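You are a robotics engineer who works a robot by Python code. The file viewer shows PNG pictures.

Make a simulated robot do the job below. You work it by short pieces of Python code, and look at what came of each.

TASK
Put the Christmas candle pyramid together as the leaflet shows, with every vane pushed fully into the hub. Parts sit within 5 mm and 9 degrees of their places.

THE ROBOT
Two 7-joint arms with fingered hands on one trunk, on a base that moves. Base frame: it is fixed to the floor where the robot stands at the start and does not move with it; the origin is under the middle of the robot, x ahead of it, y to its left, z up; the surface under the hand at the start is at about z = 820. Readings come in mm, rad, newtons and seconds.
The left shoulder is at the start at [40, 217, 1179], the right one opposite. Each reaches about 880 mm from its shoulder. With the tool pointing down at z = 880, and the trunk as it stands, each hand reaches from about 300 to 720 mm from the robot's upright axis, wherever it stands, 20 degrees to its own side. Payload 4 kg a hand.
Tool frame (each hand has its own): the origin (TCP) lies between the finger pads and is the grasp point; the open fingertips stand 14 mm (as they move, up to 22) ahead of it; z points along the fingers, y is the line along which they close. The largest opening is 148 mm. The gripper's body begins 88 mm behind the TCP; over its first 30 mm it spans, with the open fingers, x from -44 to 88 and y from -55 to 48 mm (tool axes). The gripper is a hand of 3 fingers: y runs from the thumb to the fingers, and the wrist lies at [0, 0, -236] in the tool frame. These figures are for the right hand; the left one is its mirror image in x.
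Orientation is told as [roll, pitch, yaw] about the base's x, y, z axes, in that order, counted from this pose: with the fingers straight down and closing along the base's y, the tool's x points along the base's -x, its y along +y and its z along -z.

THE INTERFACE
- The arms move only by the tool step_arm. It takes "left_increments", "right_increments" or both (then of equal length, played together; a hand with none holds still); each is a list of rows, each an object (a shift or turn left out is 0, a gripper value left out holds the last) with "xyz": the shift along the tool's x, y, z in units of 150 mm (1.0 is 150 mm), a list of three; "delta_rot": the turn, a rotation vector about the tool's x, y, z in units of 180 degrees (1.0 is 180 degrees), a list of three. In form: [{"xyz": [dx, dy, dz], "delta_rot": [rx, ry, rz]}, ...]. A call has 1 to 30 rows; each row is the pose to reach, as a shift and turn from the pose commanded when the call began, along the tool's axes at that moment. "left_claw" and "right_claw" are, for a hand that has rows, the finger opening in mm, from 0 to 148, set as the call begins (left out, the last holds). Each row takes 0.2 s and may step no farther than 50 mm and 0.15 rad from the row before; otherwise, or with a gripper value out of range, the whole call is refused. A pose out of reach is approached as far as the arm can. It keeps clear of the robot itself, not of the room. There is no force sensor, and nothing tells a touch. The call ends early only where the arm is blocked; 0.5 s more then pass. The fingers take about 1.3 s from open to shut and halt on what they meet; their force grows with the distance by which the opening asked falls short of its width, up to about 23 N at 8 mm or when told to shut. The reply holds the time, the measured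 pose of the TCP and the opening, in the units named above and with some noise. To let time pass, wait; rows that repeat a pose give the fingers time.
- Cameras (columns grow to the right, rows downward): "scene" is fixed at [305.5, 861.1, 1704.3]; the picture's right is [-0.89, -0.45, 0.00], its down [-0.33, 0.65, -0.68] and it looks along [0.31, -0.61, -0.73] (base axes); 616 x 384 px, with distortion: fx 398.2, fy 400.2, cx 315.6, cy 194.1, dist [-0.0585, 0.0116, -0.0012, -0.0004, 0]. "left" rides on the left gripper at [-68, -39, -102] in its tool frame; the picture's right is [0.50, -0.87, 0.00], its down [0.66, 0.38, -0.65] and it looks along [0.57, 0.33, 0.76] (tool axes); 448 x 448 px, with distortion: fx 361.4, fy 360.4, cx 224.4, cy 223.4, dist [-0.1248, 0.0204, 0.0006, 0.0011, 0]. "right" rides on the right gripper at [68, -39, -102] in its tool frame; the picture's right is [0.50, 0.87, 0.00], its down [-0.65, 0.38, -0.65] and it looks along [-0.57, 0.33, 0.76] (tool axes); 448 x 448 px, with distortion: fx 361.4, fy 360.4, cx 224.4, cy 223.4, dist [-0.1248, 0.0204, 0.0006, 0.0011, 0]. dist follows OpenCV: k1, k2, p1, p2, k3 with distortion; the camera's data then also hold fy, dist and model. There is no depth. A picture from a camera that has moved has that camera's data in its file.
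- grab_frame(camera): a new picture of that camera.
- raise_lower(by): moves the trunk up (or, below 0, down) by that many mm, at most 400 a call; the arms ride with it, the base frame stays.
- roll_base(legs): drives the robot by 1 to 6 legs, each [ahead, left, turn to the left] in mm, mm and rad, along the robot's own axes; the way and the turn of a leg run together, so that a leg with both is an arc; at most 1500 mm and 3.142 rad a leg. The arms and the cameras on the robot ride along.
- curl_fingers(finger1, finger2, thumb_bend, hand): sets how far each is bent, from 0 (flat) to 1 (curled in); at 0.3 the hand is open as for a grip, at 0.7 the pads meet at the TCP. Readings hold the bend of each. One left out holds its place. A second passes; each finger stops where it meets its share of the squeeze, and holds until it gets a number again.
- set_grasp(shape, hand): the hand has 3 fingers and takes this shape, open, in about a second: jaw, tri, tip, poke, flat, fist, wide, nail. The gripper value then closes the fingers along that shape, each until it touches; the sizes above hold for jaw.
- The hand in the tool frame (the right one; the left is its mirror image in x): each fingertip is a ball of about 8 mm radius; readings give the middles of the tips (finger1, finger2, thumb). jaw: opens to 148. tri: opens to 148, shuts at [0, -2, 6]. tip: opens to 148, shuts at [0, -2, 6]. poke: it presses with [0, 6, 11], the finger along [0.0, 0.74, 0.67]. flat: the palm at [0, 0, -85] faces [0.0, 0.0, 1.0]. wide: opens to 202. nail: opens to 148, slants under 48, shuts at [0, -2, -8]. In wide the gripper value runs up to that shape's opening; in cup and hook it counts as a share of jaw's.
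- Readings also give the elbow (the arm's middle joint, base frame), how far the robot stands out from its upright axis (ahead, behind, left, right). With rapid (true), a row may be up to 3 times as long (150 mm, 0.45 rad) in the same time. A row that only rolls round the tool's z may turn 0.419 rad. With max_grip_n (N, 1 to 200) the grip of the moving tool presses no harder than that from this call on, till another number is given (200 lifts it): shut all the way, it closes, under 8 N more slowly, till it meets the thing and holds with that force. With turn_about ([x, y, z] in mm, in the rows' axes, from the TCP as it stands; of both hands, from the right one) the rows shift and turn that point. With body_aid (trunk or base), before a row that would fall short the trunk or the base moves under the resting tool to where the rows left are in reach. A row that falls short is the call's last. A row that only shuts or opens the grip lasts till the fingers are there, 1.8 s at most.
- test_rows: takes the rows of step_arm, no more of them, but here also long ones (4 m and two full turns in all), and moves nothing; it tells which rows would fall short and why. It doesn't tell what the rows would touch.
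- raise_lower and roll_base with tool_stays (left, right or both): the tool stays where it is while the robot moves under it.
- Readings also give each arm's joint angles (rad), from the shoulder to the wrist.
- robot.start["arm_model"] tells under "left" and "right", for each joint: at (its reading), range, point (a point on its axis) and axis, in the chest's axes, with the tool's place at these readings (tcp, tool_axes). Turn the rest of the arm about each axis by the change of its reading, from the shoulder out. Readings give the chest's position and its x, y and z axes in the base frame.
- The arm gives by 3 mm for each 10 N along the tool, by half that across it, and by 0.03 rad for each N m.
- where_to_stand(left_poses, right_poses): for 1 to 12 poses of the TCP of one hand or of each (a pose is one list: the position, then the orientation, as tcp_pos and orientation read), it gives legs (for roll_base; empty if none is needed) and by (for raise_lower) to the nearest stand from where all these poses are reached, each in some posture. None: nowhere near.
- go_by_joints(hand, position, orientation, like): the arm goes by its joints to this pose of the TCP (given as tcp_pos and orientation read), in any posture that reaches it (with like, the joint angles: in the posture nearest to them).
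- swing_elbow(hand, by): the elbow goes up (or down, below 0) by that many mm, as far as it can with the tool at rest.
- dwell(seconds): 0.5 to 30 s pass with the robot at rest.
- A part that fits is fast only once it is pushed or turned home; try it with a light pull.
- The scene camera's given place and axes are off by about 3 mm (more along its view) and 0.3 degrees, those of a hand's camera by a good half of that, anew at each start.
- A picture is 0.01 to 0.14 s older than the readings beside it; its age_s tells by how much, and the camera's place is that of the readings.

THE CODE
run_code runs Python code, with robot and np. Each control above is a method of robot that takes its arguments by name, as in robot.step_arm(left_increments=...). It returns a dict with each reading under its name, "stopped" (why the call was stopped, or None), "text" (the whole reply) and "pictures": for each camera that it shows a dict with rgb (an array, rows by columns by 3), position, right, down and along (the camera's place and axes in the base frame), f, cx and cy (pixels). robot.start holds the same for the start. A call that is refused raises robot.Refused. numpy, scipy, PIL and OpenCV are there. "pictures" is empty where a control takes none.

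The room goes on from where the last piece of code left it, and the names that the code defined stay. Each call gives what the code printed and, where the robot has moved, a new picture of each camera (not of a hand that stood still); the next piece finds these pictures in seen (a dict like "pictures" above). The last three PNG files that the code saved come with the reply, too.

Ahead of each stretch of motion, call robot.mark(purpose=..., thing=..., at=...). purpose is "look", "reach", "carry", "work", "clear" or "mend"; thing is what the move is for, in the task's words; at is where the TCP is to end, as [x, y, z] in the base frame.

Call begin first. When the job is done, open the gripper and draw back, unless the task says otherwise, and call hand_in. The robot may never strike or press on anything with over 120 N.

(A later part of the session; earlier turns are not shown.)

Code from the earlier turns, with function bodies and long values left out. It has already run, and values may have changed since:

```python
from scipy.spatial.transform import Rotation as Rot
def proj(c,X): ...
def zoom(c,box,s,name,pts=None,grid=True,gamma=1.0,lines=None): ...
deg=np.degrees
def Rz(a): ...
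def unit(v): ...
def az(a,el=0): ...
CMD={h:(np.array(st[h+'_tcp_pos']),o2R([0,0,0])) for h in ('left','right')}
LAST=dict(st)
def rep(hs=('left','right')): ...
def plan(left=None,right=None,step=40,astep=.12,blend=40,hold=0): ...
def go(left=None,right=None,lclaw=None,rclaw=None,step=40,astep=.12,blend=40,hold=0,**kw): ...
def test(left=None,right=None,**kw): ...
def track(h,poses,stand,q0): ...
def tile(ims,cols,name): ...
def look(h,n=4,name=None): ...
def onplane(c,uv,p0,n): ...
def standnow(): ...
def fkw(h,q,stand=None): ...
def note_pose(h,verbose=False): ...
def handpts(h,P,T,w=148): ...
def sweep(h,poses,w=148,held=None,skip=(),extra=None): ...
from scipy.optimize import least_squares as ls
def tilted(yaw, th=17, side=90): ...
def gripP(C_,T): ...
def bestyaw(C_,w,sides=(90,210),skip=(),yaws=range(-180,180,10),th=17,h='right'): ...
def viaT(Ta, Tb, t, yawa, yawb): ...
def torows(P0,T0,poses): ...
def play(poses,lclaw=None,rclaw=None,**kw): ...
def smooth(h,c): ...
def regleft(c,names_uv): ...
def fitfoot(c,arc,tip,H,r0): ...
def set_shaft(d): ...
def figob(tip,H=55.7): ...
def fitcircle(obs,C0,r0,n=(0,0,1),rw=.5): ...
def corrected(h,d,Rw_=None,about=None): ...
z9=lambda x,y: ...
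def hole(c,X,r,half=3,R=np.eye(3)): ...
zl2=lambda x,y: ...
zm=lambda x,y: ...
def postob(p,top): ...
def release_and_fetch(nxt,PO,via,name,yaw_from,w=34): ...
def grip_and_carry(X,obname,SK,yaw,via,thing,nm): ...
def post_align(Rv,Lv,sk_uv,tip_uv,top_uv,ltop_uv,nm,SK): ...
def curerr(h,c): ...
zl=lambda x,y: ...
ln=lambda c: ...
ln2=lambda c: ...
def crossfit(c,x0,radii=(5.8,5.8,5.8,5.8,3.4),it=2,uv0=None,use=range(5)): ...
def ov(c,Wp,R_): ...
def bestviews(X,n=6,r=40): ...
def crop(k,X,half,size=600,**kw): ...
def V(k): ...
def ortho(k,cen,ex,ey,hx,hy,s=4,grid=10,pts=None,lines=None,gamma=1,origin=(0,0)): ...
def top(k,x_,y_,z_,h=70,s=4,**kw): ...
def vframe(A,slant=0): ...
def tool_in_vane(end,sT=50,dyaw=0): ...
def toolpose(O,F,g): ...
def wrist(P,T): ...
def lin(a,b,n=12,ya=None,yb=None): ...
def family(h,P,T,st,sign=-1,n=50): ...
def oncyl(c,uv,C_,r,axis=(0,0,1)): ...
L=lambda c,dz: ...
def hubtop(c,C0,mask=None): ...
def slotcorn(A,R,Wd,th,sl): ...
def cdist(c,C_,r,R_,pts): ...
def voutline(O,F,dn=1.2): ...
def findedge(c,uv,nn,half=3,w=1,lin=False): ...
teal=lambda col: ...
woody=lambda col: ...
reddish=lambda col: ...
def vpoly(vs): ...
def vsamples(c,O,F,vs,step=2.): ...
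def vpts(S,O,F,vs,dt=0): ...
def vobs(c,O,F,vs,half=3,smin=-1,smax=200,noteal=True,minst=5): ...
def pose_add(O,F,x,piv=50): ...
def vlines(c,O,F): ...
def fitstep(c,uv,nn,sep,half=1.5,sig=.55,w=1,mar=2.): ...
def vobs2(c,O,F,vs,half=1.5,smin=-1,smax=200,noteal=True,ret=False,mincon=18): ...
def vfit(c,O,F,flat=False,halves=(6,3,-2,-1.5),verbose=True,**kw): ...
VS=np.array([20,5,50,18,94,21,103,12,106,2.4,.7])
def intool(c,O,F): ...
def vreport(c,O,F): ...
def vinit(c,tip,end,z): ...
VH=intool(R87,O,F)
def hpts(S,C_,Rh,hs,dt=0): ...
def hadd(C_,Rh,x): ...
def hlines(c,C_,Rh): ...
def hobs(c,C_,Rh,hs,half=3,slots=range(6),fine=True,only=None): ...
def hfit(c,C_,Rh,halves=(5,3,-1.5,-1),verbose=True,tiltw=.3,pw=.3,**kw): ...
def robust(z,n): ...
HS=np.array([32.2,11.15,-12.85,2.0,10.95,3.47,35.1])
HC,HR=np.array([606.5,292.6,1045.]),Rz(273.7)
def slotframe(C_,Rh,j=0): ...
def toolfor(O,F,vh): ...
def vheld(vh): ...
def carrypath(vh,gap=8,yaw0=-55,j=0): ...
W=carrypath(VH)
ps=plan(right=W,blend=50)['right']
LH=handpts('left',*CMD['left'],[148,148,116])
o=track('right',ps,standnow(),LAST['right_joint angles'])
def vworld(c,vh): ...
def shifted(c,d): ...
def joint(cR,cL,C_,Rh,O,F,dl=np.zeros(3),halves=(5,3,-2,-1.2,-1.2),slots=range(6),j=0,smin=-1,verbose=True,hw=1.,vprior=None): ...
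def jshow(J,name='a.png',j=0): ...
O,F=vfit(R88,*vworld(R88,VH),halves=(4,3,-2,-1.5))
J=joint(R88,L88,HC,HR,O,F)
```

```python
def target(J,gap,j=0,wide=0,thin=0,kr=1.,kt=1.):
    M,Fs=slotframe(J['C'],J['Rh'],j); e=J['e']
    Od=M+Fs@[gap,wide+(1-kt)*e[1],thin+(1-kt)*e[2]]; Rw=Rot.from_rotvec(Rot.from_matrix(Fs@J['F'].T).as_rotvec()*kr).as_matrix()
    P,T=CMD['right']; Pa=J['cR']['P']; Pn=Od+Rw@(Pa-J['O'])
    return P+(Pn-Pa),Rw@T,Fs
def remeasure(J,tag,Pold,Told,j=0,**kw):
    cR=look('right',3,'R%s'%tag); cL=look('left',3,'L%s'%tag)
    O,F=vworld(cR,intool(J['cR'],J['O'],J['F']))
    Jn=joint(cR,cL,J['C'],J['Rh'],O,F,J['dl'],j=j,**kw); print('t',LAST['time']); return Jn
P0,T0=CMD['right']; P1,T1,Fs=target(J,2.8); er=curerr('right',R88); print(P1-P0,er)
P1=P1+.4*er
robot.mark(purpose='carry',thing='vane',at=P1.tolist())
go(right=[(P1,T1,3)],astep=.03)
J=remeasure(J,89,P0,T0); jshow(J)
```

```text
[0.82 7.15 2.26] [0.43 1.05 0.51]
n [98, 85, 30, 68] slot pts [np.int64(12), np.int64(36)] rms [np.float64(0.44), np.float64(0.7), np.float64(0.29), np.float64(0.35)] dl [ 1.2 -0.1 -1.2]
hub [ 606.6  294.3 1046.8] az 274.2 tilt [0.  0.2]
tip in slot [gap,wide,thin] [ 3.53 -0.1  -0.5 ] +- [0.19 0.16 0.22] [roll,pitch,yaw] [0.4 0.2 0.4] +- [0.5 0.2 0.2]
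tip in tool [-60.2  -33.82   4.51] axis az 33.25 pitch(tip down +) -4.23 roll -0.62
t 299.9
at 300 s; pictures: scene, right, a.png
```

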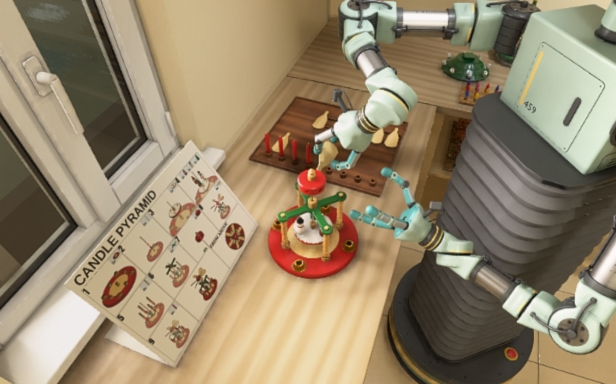

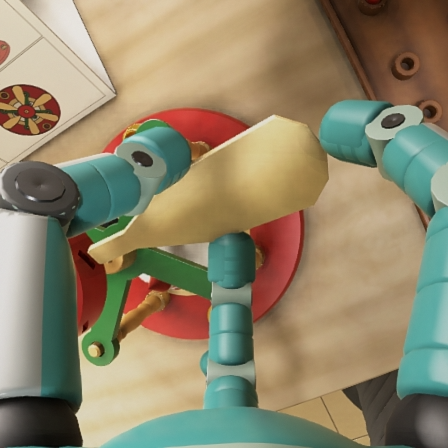

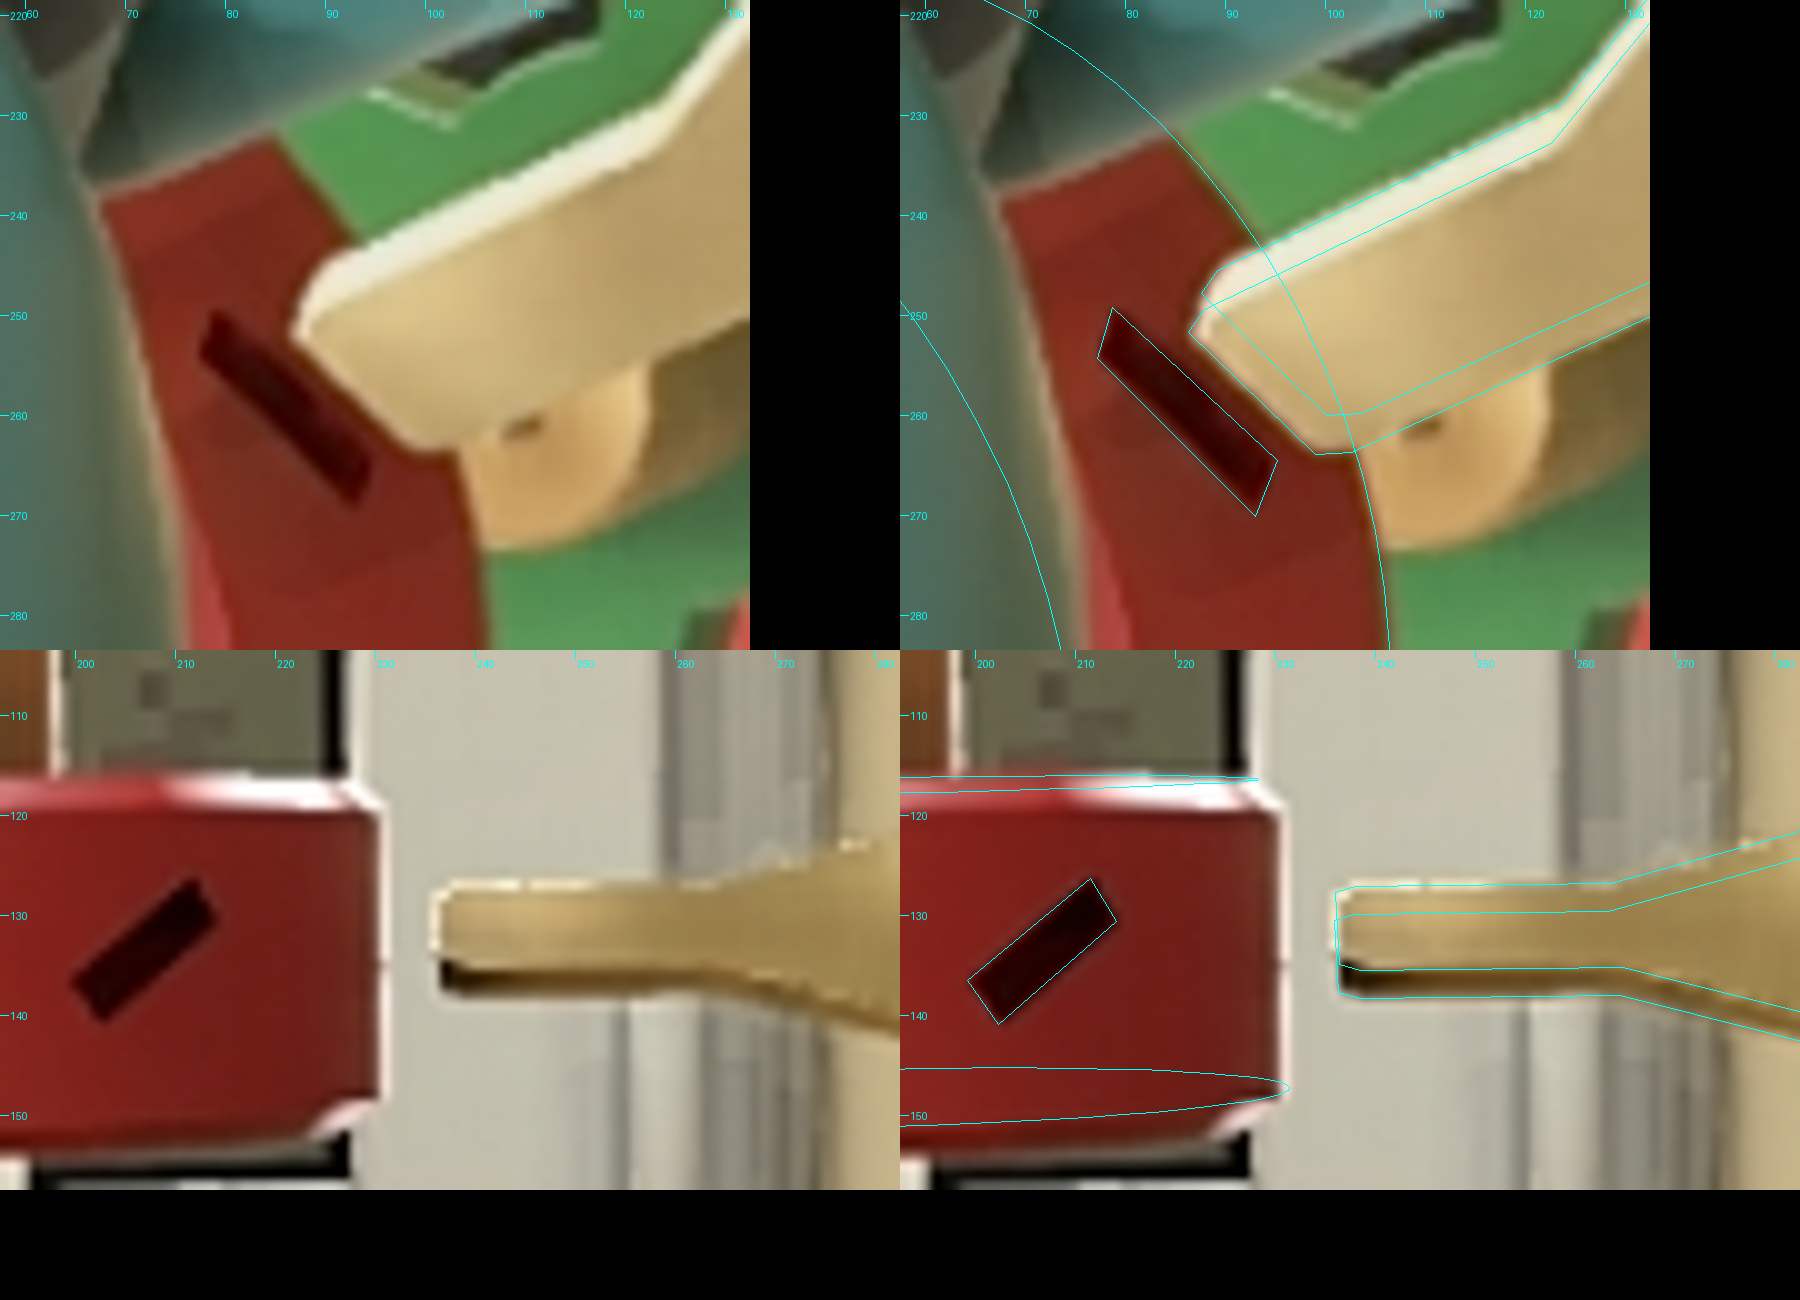

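```python
P0,T0=CMD['right']; P1,T1,Fs=target(J,1.6,kr=0); P2,_,_=target(J,-3,kr=0)
robot.mark(purpose='work',thing='vane',at=(P2-Fs[:,0]*17).tolist())
go(right=[(P1,T1,1),(P2,T1,1.2)],blend=.1)
J0=J; J=remeasure(J,90,P0,T0,smin=5); jshow(J)
def hubshift(Ja,Jb): print('hub moved (left camera)',((Jb['C']+Jb['dl']-Jb['cL']['position'])@Jb['cL']['T']-(Ja['C']+Ja['dl']-Ja['cL']['position'])@Ja['cL']['T'])@Ja['cL']['T'].T)
hubshift(J0,J)
```

```text
n [86, 93, 38, 67] slot pts [np.int64(0), np.int64(36)] rms [np.float64(0.44), np.float64(0.54), np.float64(0.3), np.float64(0.27)] dl [ 1.1  0.2 -1.5]
hub [ 606.3  294.4 1047.1] az 274.6 tilt [0.1 0.1]
tip in slot [gap,wide,thin] [-3.65 -0.54 -0.07] +- [0.18 0.25 0.2 ] [roll,pitch,yaw] [ 0.3 -0.5  0.2] +- [0.4 0.3 0.5]
tip in tool [-60.3  -33.71   4.91] axis az 33.2 pitch(tip down +) -3.97 roll -0.78
t 301.7
hub moved (left camera) [-0.37  0.17  0.07]
at 302 s; pictures: scene, right, a.png
```

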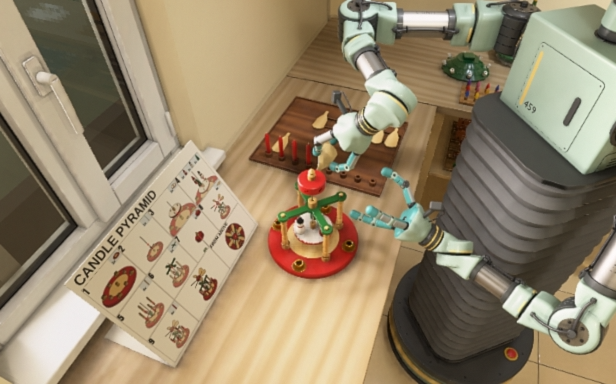

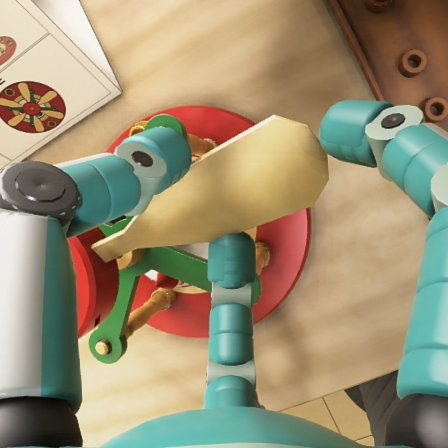

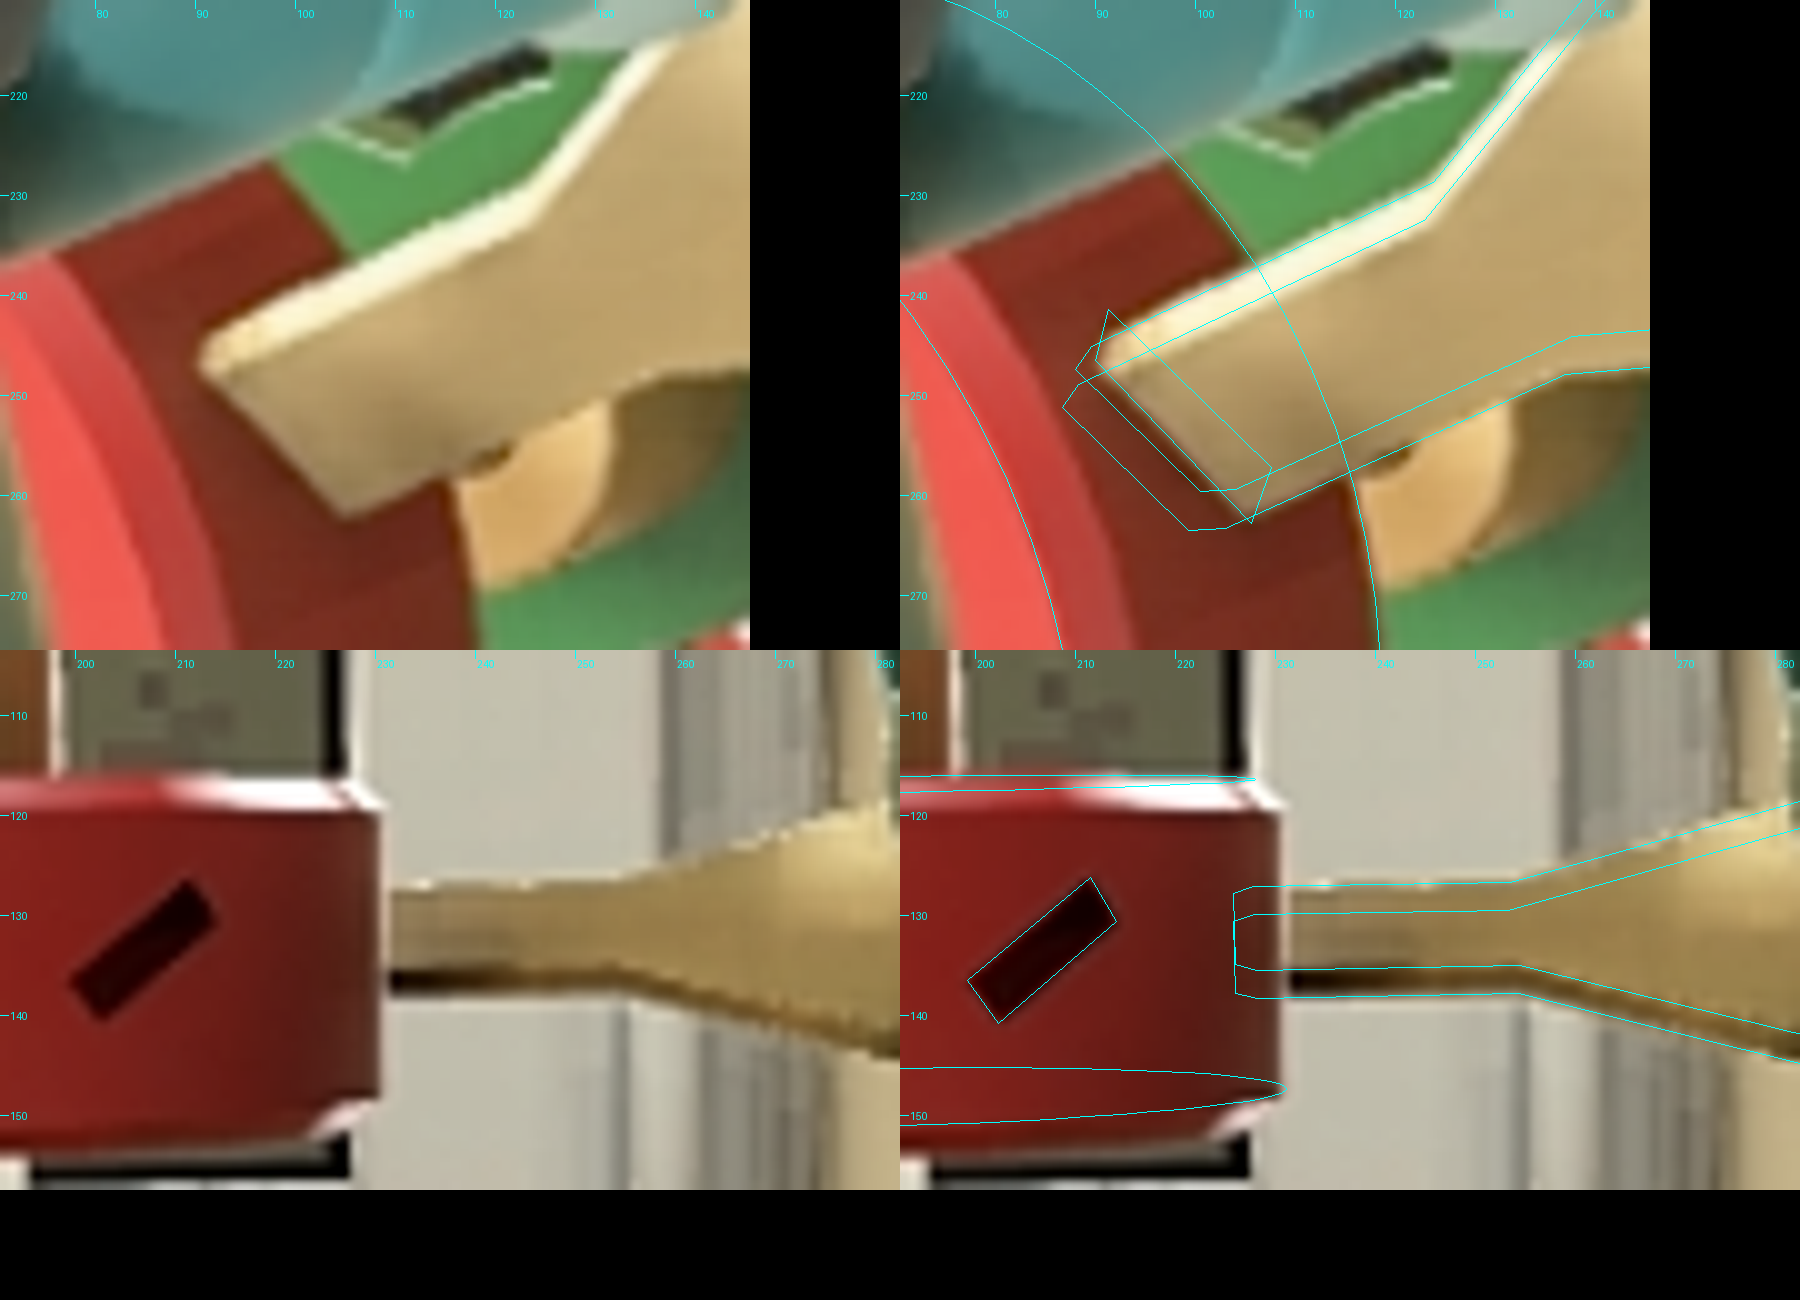

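```python
P0,T0=CMD['right']; M,Fs=slotframe(J['C'],J['Rh']); P2=P0+Fs@[-12.4,.3,0]
go(right=[(P2,T0,2)])
J1=J; J=remeasure(J,91,P0,T0,smin=19); jshow(J); hubshift(J0,J); rep(('right',))
```

```text
n [59, 63, 40, 65] slot pts [np.int64(0), np.int64(33)] rms [np.float64(0.35), np.float64(0.52), np.float64(0.45), np.float64(0.65)] dl [2.1 0.2 0.6]
hub [ 605.6  297.2 1045. ] az 274.8 tilt [-0.1 -0.4]
tip in slot [gap,wide,thin] [-13.21  -0.47  -1.01] +- [0.2  0.27 0.21] [roll,pitch,yaw] [ 0.1 -1.8  0.4] +- [0.5 0.3 0.5]
tip in tool [-60.28 -33.64   5.67] axis az 33.09 pitch(tip down +) -3.05 roll -0.83
t 303.7
hub moved (left camera) [-0.08  3.11  0.2 ]
right tcp [ 612.   209.7 1055.8] err [ 0.34  0.05 -1.15] rot err [ 0.19 -0.31  0.11] w 45.2 q [1.545, 0.485, -1.684, 2.0, 2.0, -2.471, -0.559]
t 303.7 base [112.7, -26.7, 0.798] chest [116.7, -24.1, 1291.8]
at 304 s; pictures: scene, right, a.png
```

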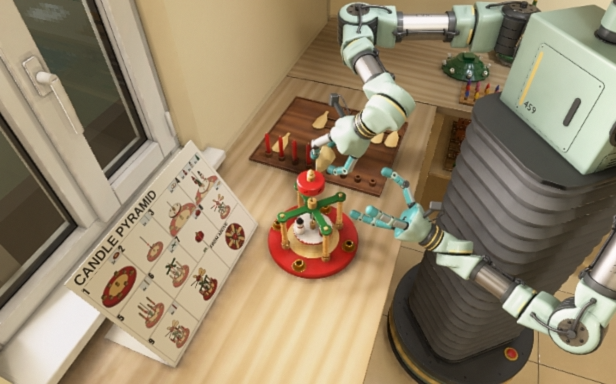

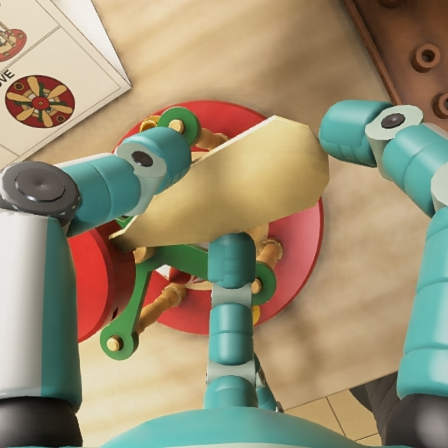

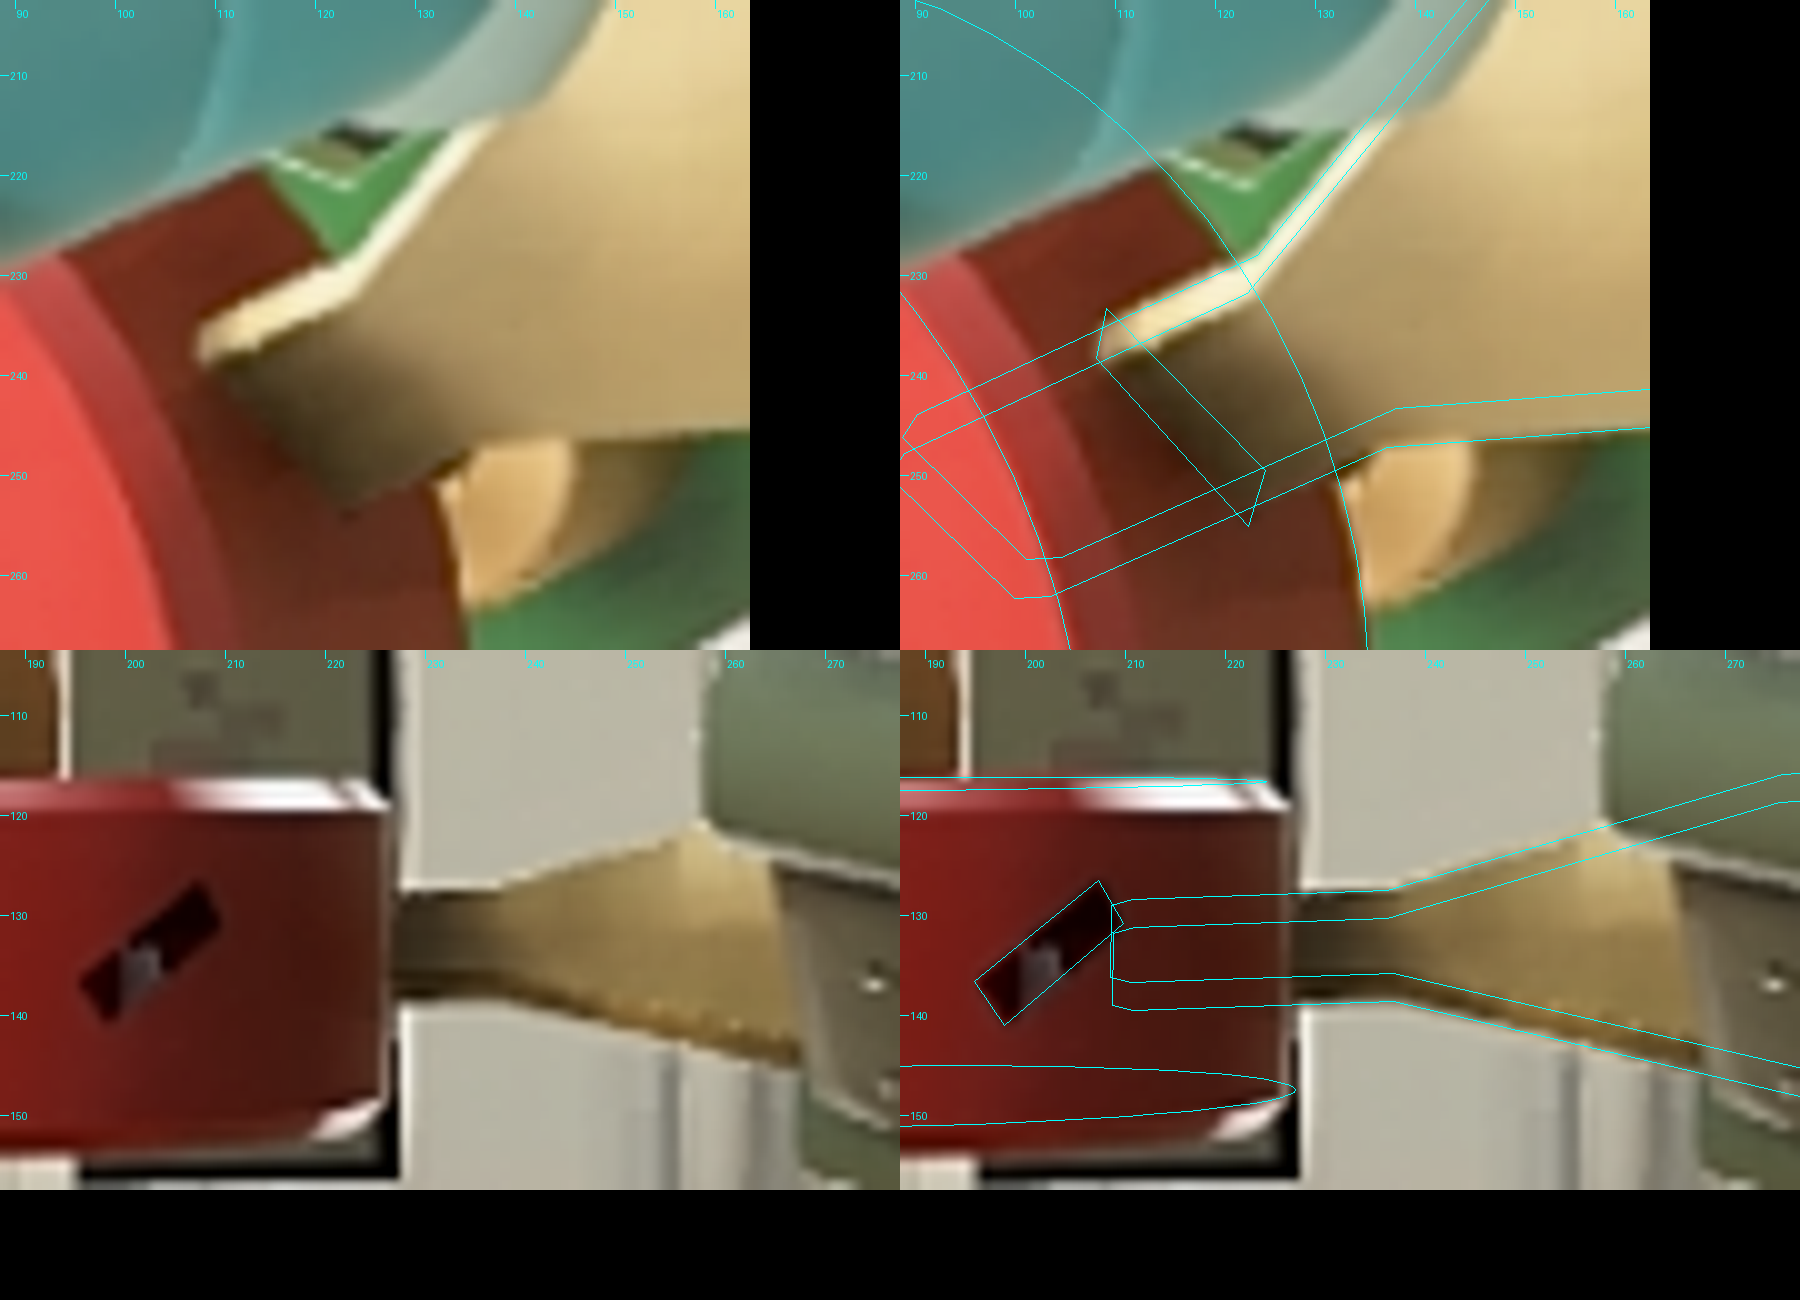

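```python
def leaf_rect(c,uv,half=50,s=8):
    n=unit(np.cross(np.array([719,727,0.])-[766,316,0],az(6.5,57))); p0=np.array([766.4,316.2,821.5])
    X=onplane(c,uv,p0,n); ex=unit(np.array([766,316,0.])-[719,727,0]); ey=az(6.5,57)
    return ortho(c,X,ex,ey,half,half,s)
ims=[leaf_rect(R91,(42,103)),leaf_rect(R89,(22,110)),leaf_rect(R64,(50,128)),leaf_rect(R79,(119,178))]
tile(ims,2,'a.png')
zoom(L91,(60,60,300,448),3,'b.png'); zoom(L90,(60,60,300,448),3,'c.png')
```

```text
at 304 s; pictures: a.png, b.png, c.png
```

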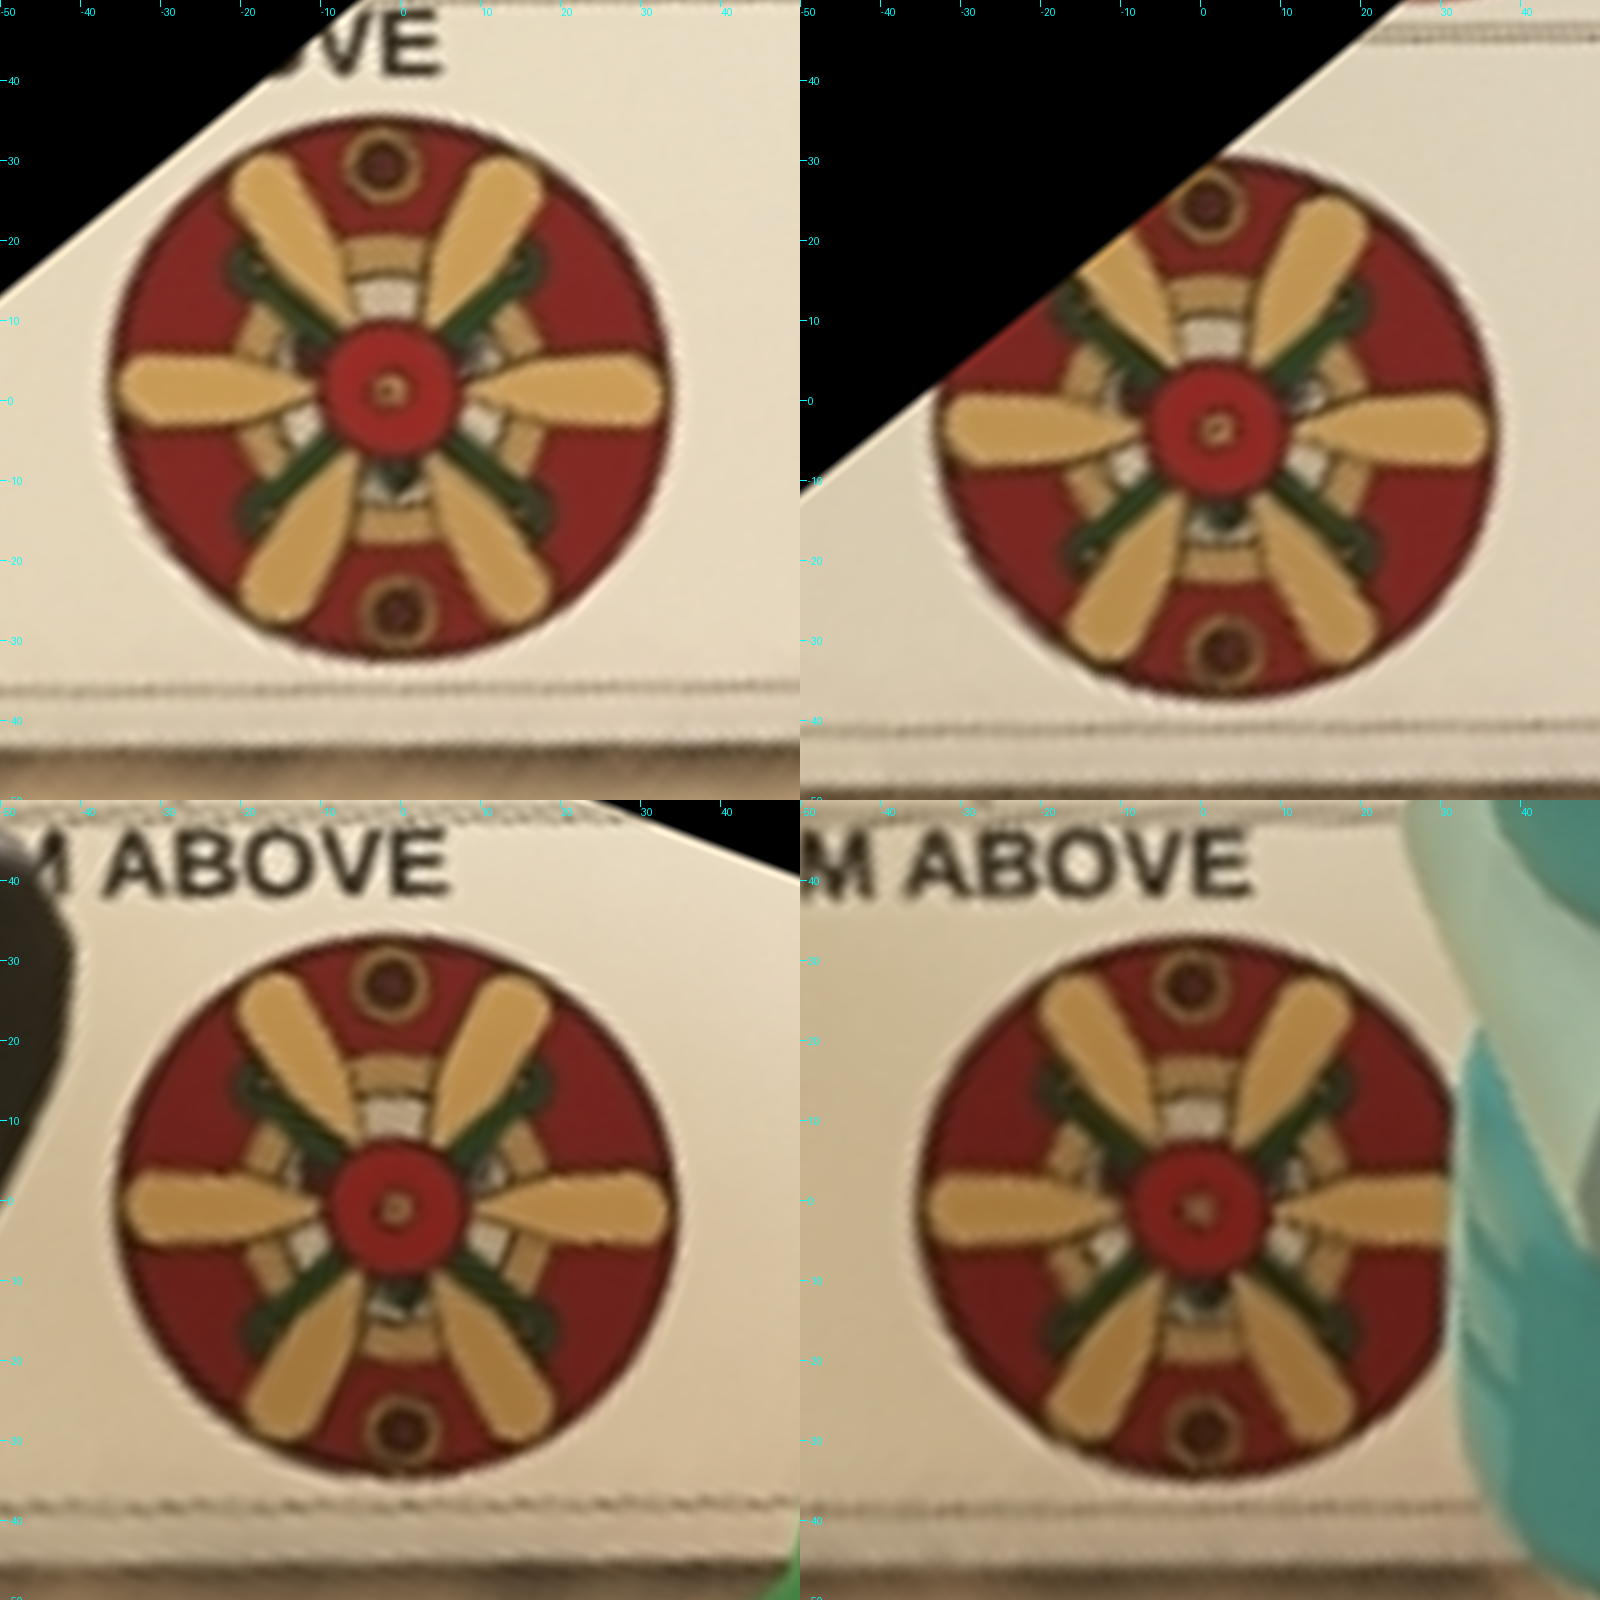

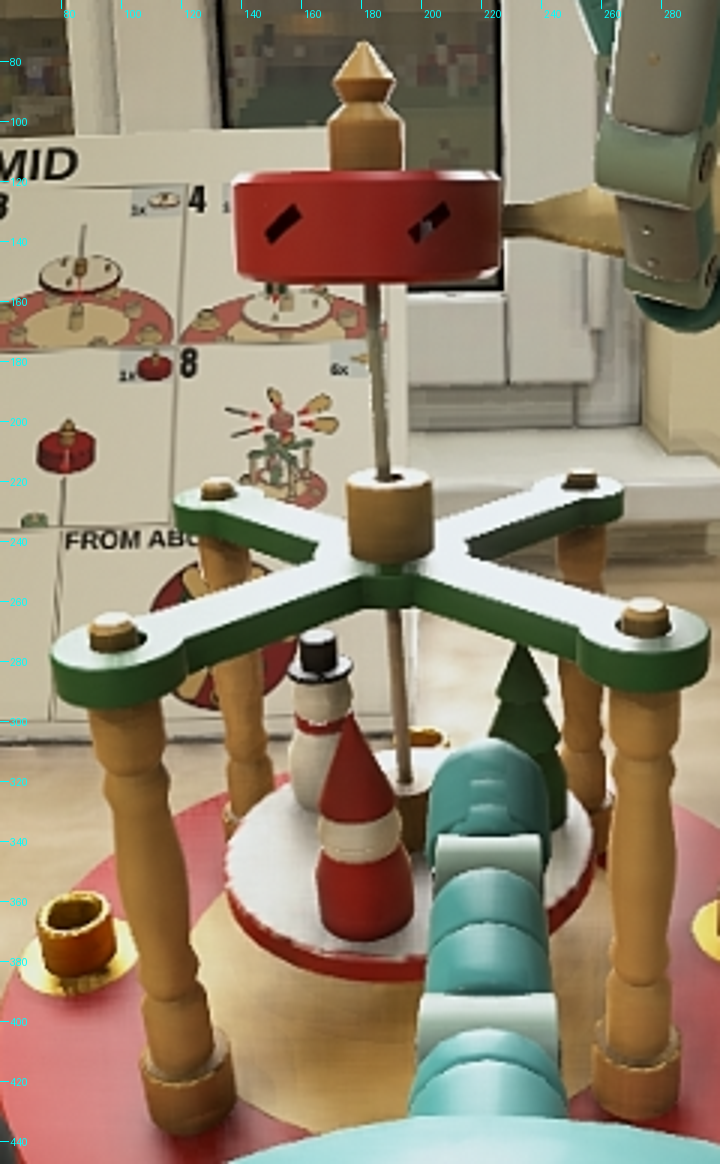

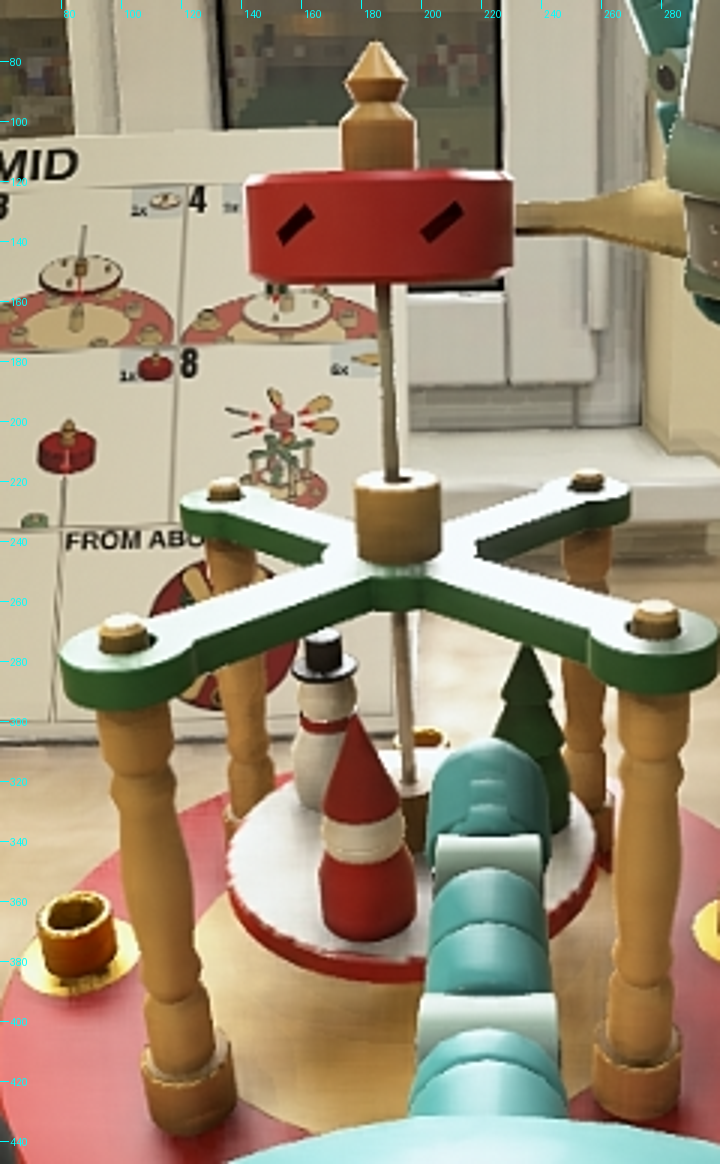

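```python
P0,T0=CMD['right']; M,Fs=slotframe(J['C'],J['Rh']); P2=P0+Fs@[-4,.2,.7]
go(right=[(P2,T0,1.3)])
J2=J; J=remeasure(J,92,P0,T0,smin=21); hubshift(J0,J); rep(('right',))
tile([zoom(L91,(60,60,300,448),3,None),zoom(L92,(60,60,300,448),3,None)],2,'a.png')
```

```text
n [58, 64, 50, 67] slot pts [np.int64(1), np.int64(36)] rms [np.float64(0.51), np.float64(0.61), np.float64(0.39), np.float64(0.34)] dl [ 1.9 -0.5  1.3]
hub [ 605.9  297.2 1044.1] az 274.7 tilt [ 0.4 -0.3]
tip in slot [gap,wide,thin] [-16.61  -0.46  -1.21] +- [0.18 0.22 0.18] [roll,pitch,yaw] [ 0.7 -3.2  0.4] +- [0.4 0.3 0.4]
tip in tool [-60.31 -33.6    7.04] axis az 33.06 pitch(tip down +) -1.7 roll -0.72
t 304.9
hub moved (left camera) [ 0.12  2.26 -0.2 ]
right tcp [ 611.1  212.5 1056.3] err [ 0.01 -1.11 -1.37] rot err [ 0.01 -0.36 -0.02] w 45.2 q [1.548, 0.476, -1.686, 1.991, 2.004, -2.47, -0.559]
t 304.9 base [112.7, -26.7, 0.798] chest [116.7, -24.0, 1291.8]
at 305 s; pictures: scene, right, a.png
```

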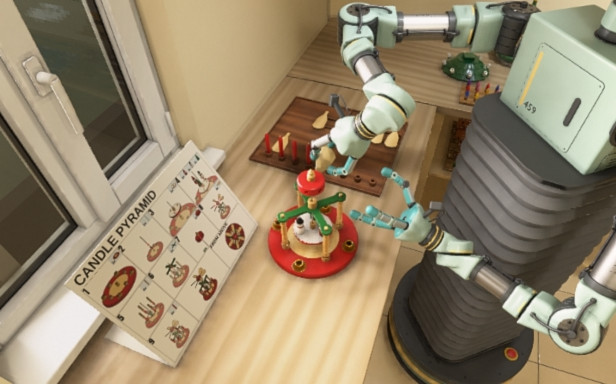

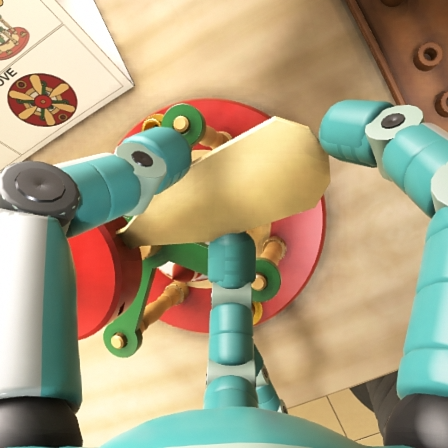

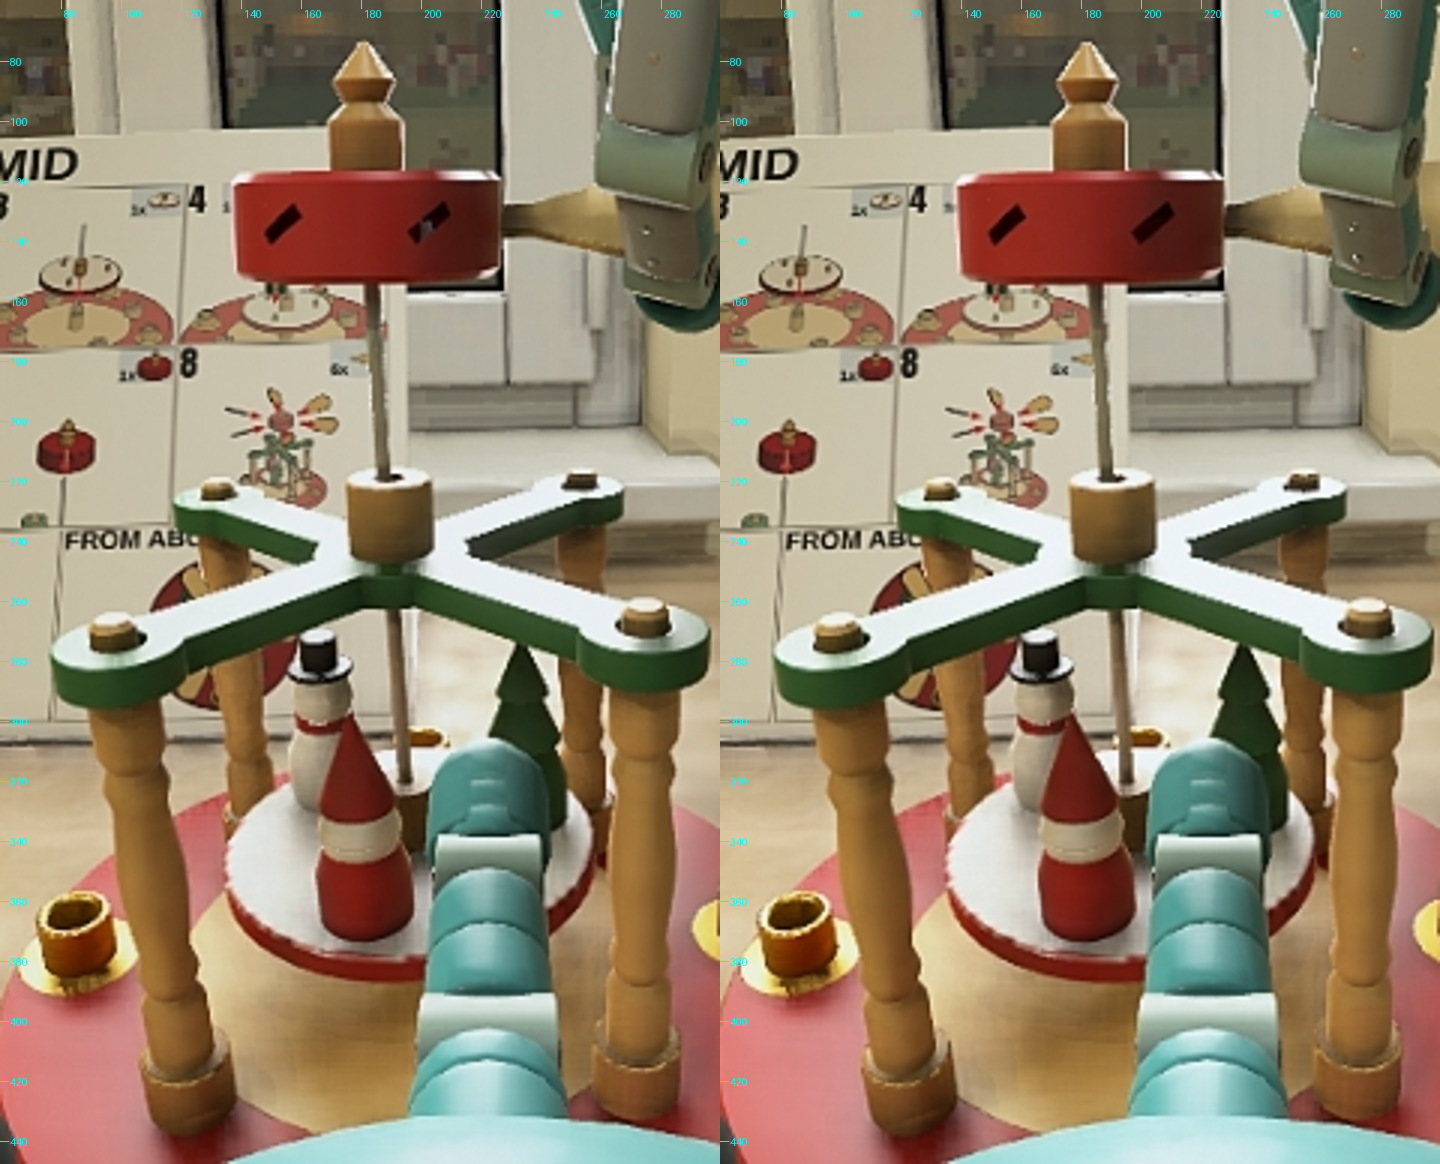

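```python
P0,T0=CMD['right']; M,Fs=slotframe(J['C'],J['Rh']); P2=P0+Fs@[-5,.2,-1.6]
go(right=[(P0+Fs@[-1.5,.2,-1.6],T0,1.3),(P2,T0,1.3)],blend=.3)
J3=J; J=remeasure(J,93,P0,T0,smin=22); hubshift(J0,J); rep(('right',)); jshow(J)
```

```text
n [58, 66, 22, 33] slot pts [np.int64(0), np.int64(0)] rms [np.float64(0.52), np.float64(0.5), np.float64(0.82), np.float64(0.45)] dl [ 0.9 -0.2  0.5]
hub [ 606.5  298.6 1044.7] az 274.6 tilt [-0.3 -0.4]
tip in slot [gap,wide,thin] [-19.8   -0.07  -1.57] +- [0.28 0.98 0.65] [roll,pitch,yaw] [-0.2 -2.1  0.7] +- [0.6 2.9 4.1]
tip in tool [-60.44 -33.4    6.32] axis az 32.97 pitch(tip down +) -2.65 roll -0.97
t 306.2
hub moved (left camera) [-0.36  4.07 -0.32]
right tcp [ 610.7  216.9 1055.9] err [-1.04 -1.79 -0.59] rot err [ 0.04 -0.28 -0.05] w 45.2 q [1.541, 0.468, -1.681, 1.972, 1.995, -2.468, -0.571]
t 306.2 base [112.7, -26.7, 0.798] chest [116.6, -24.0, 1291.8]
at 306 s; pictures: scene, right, a.png
```

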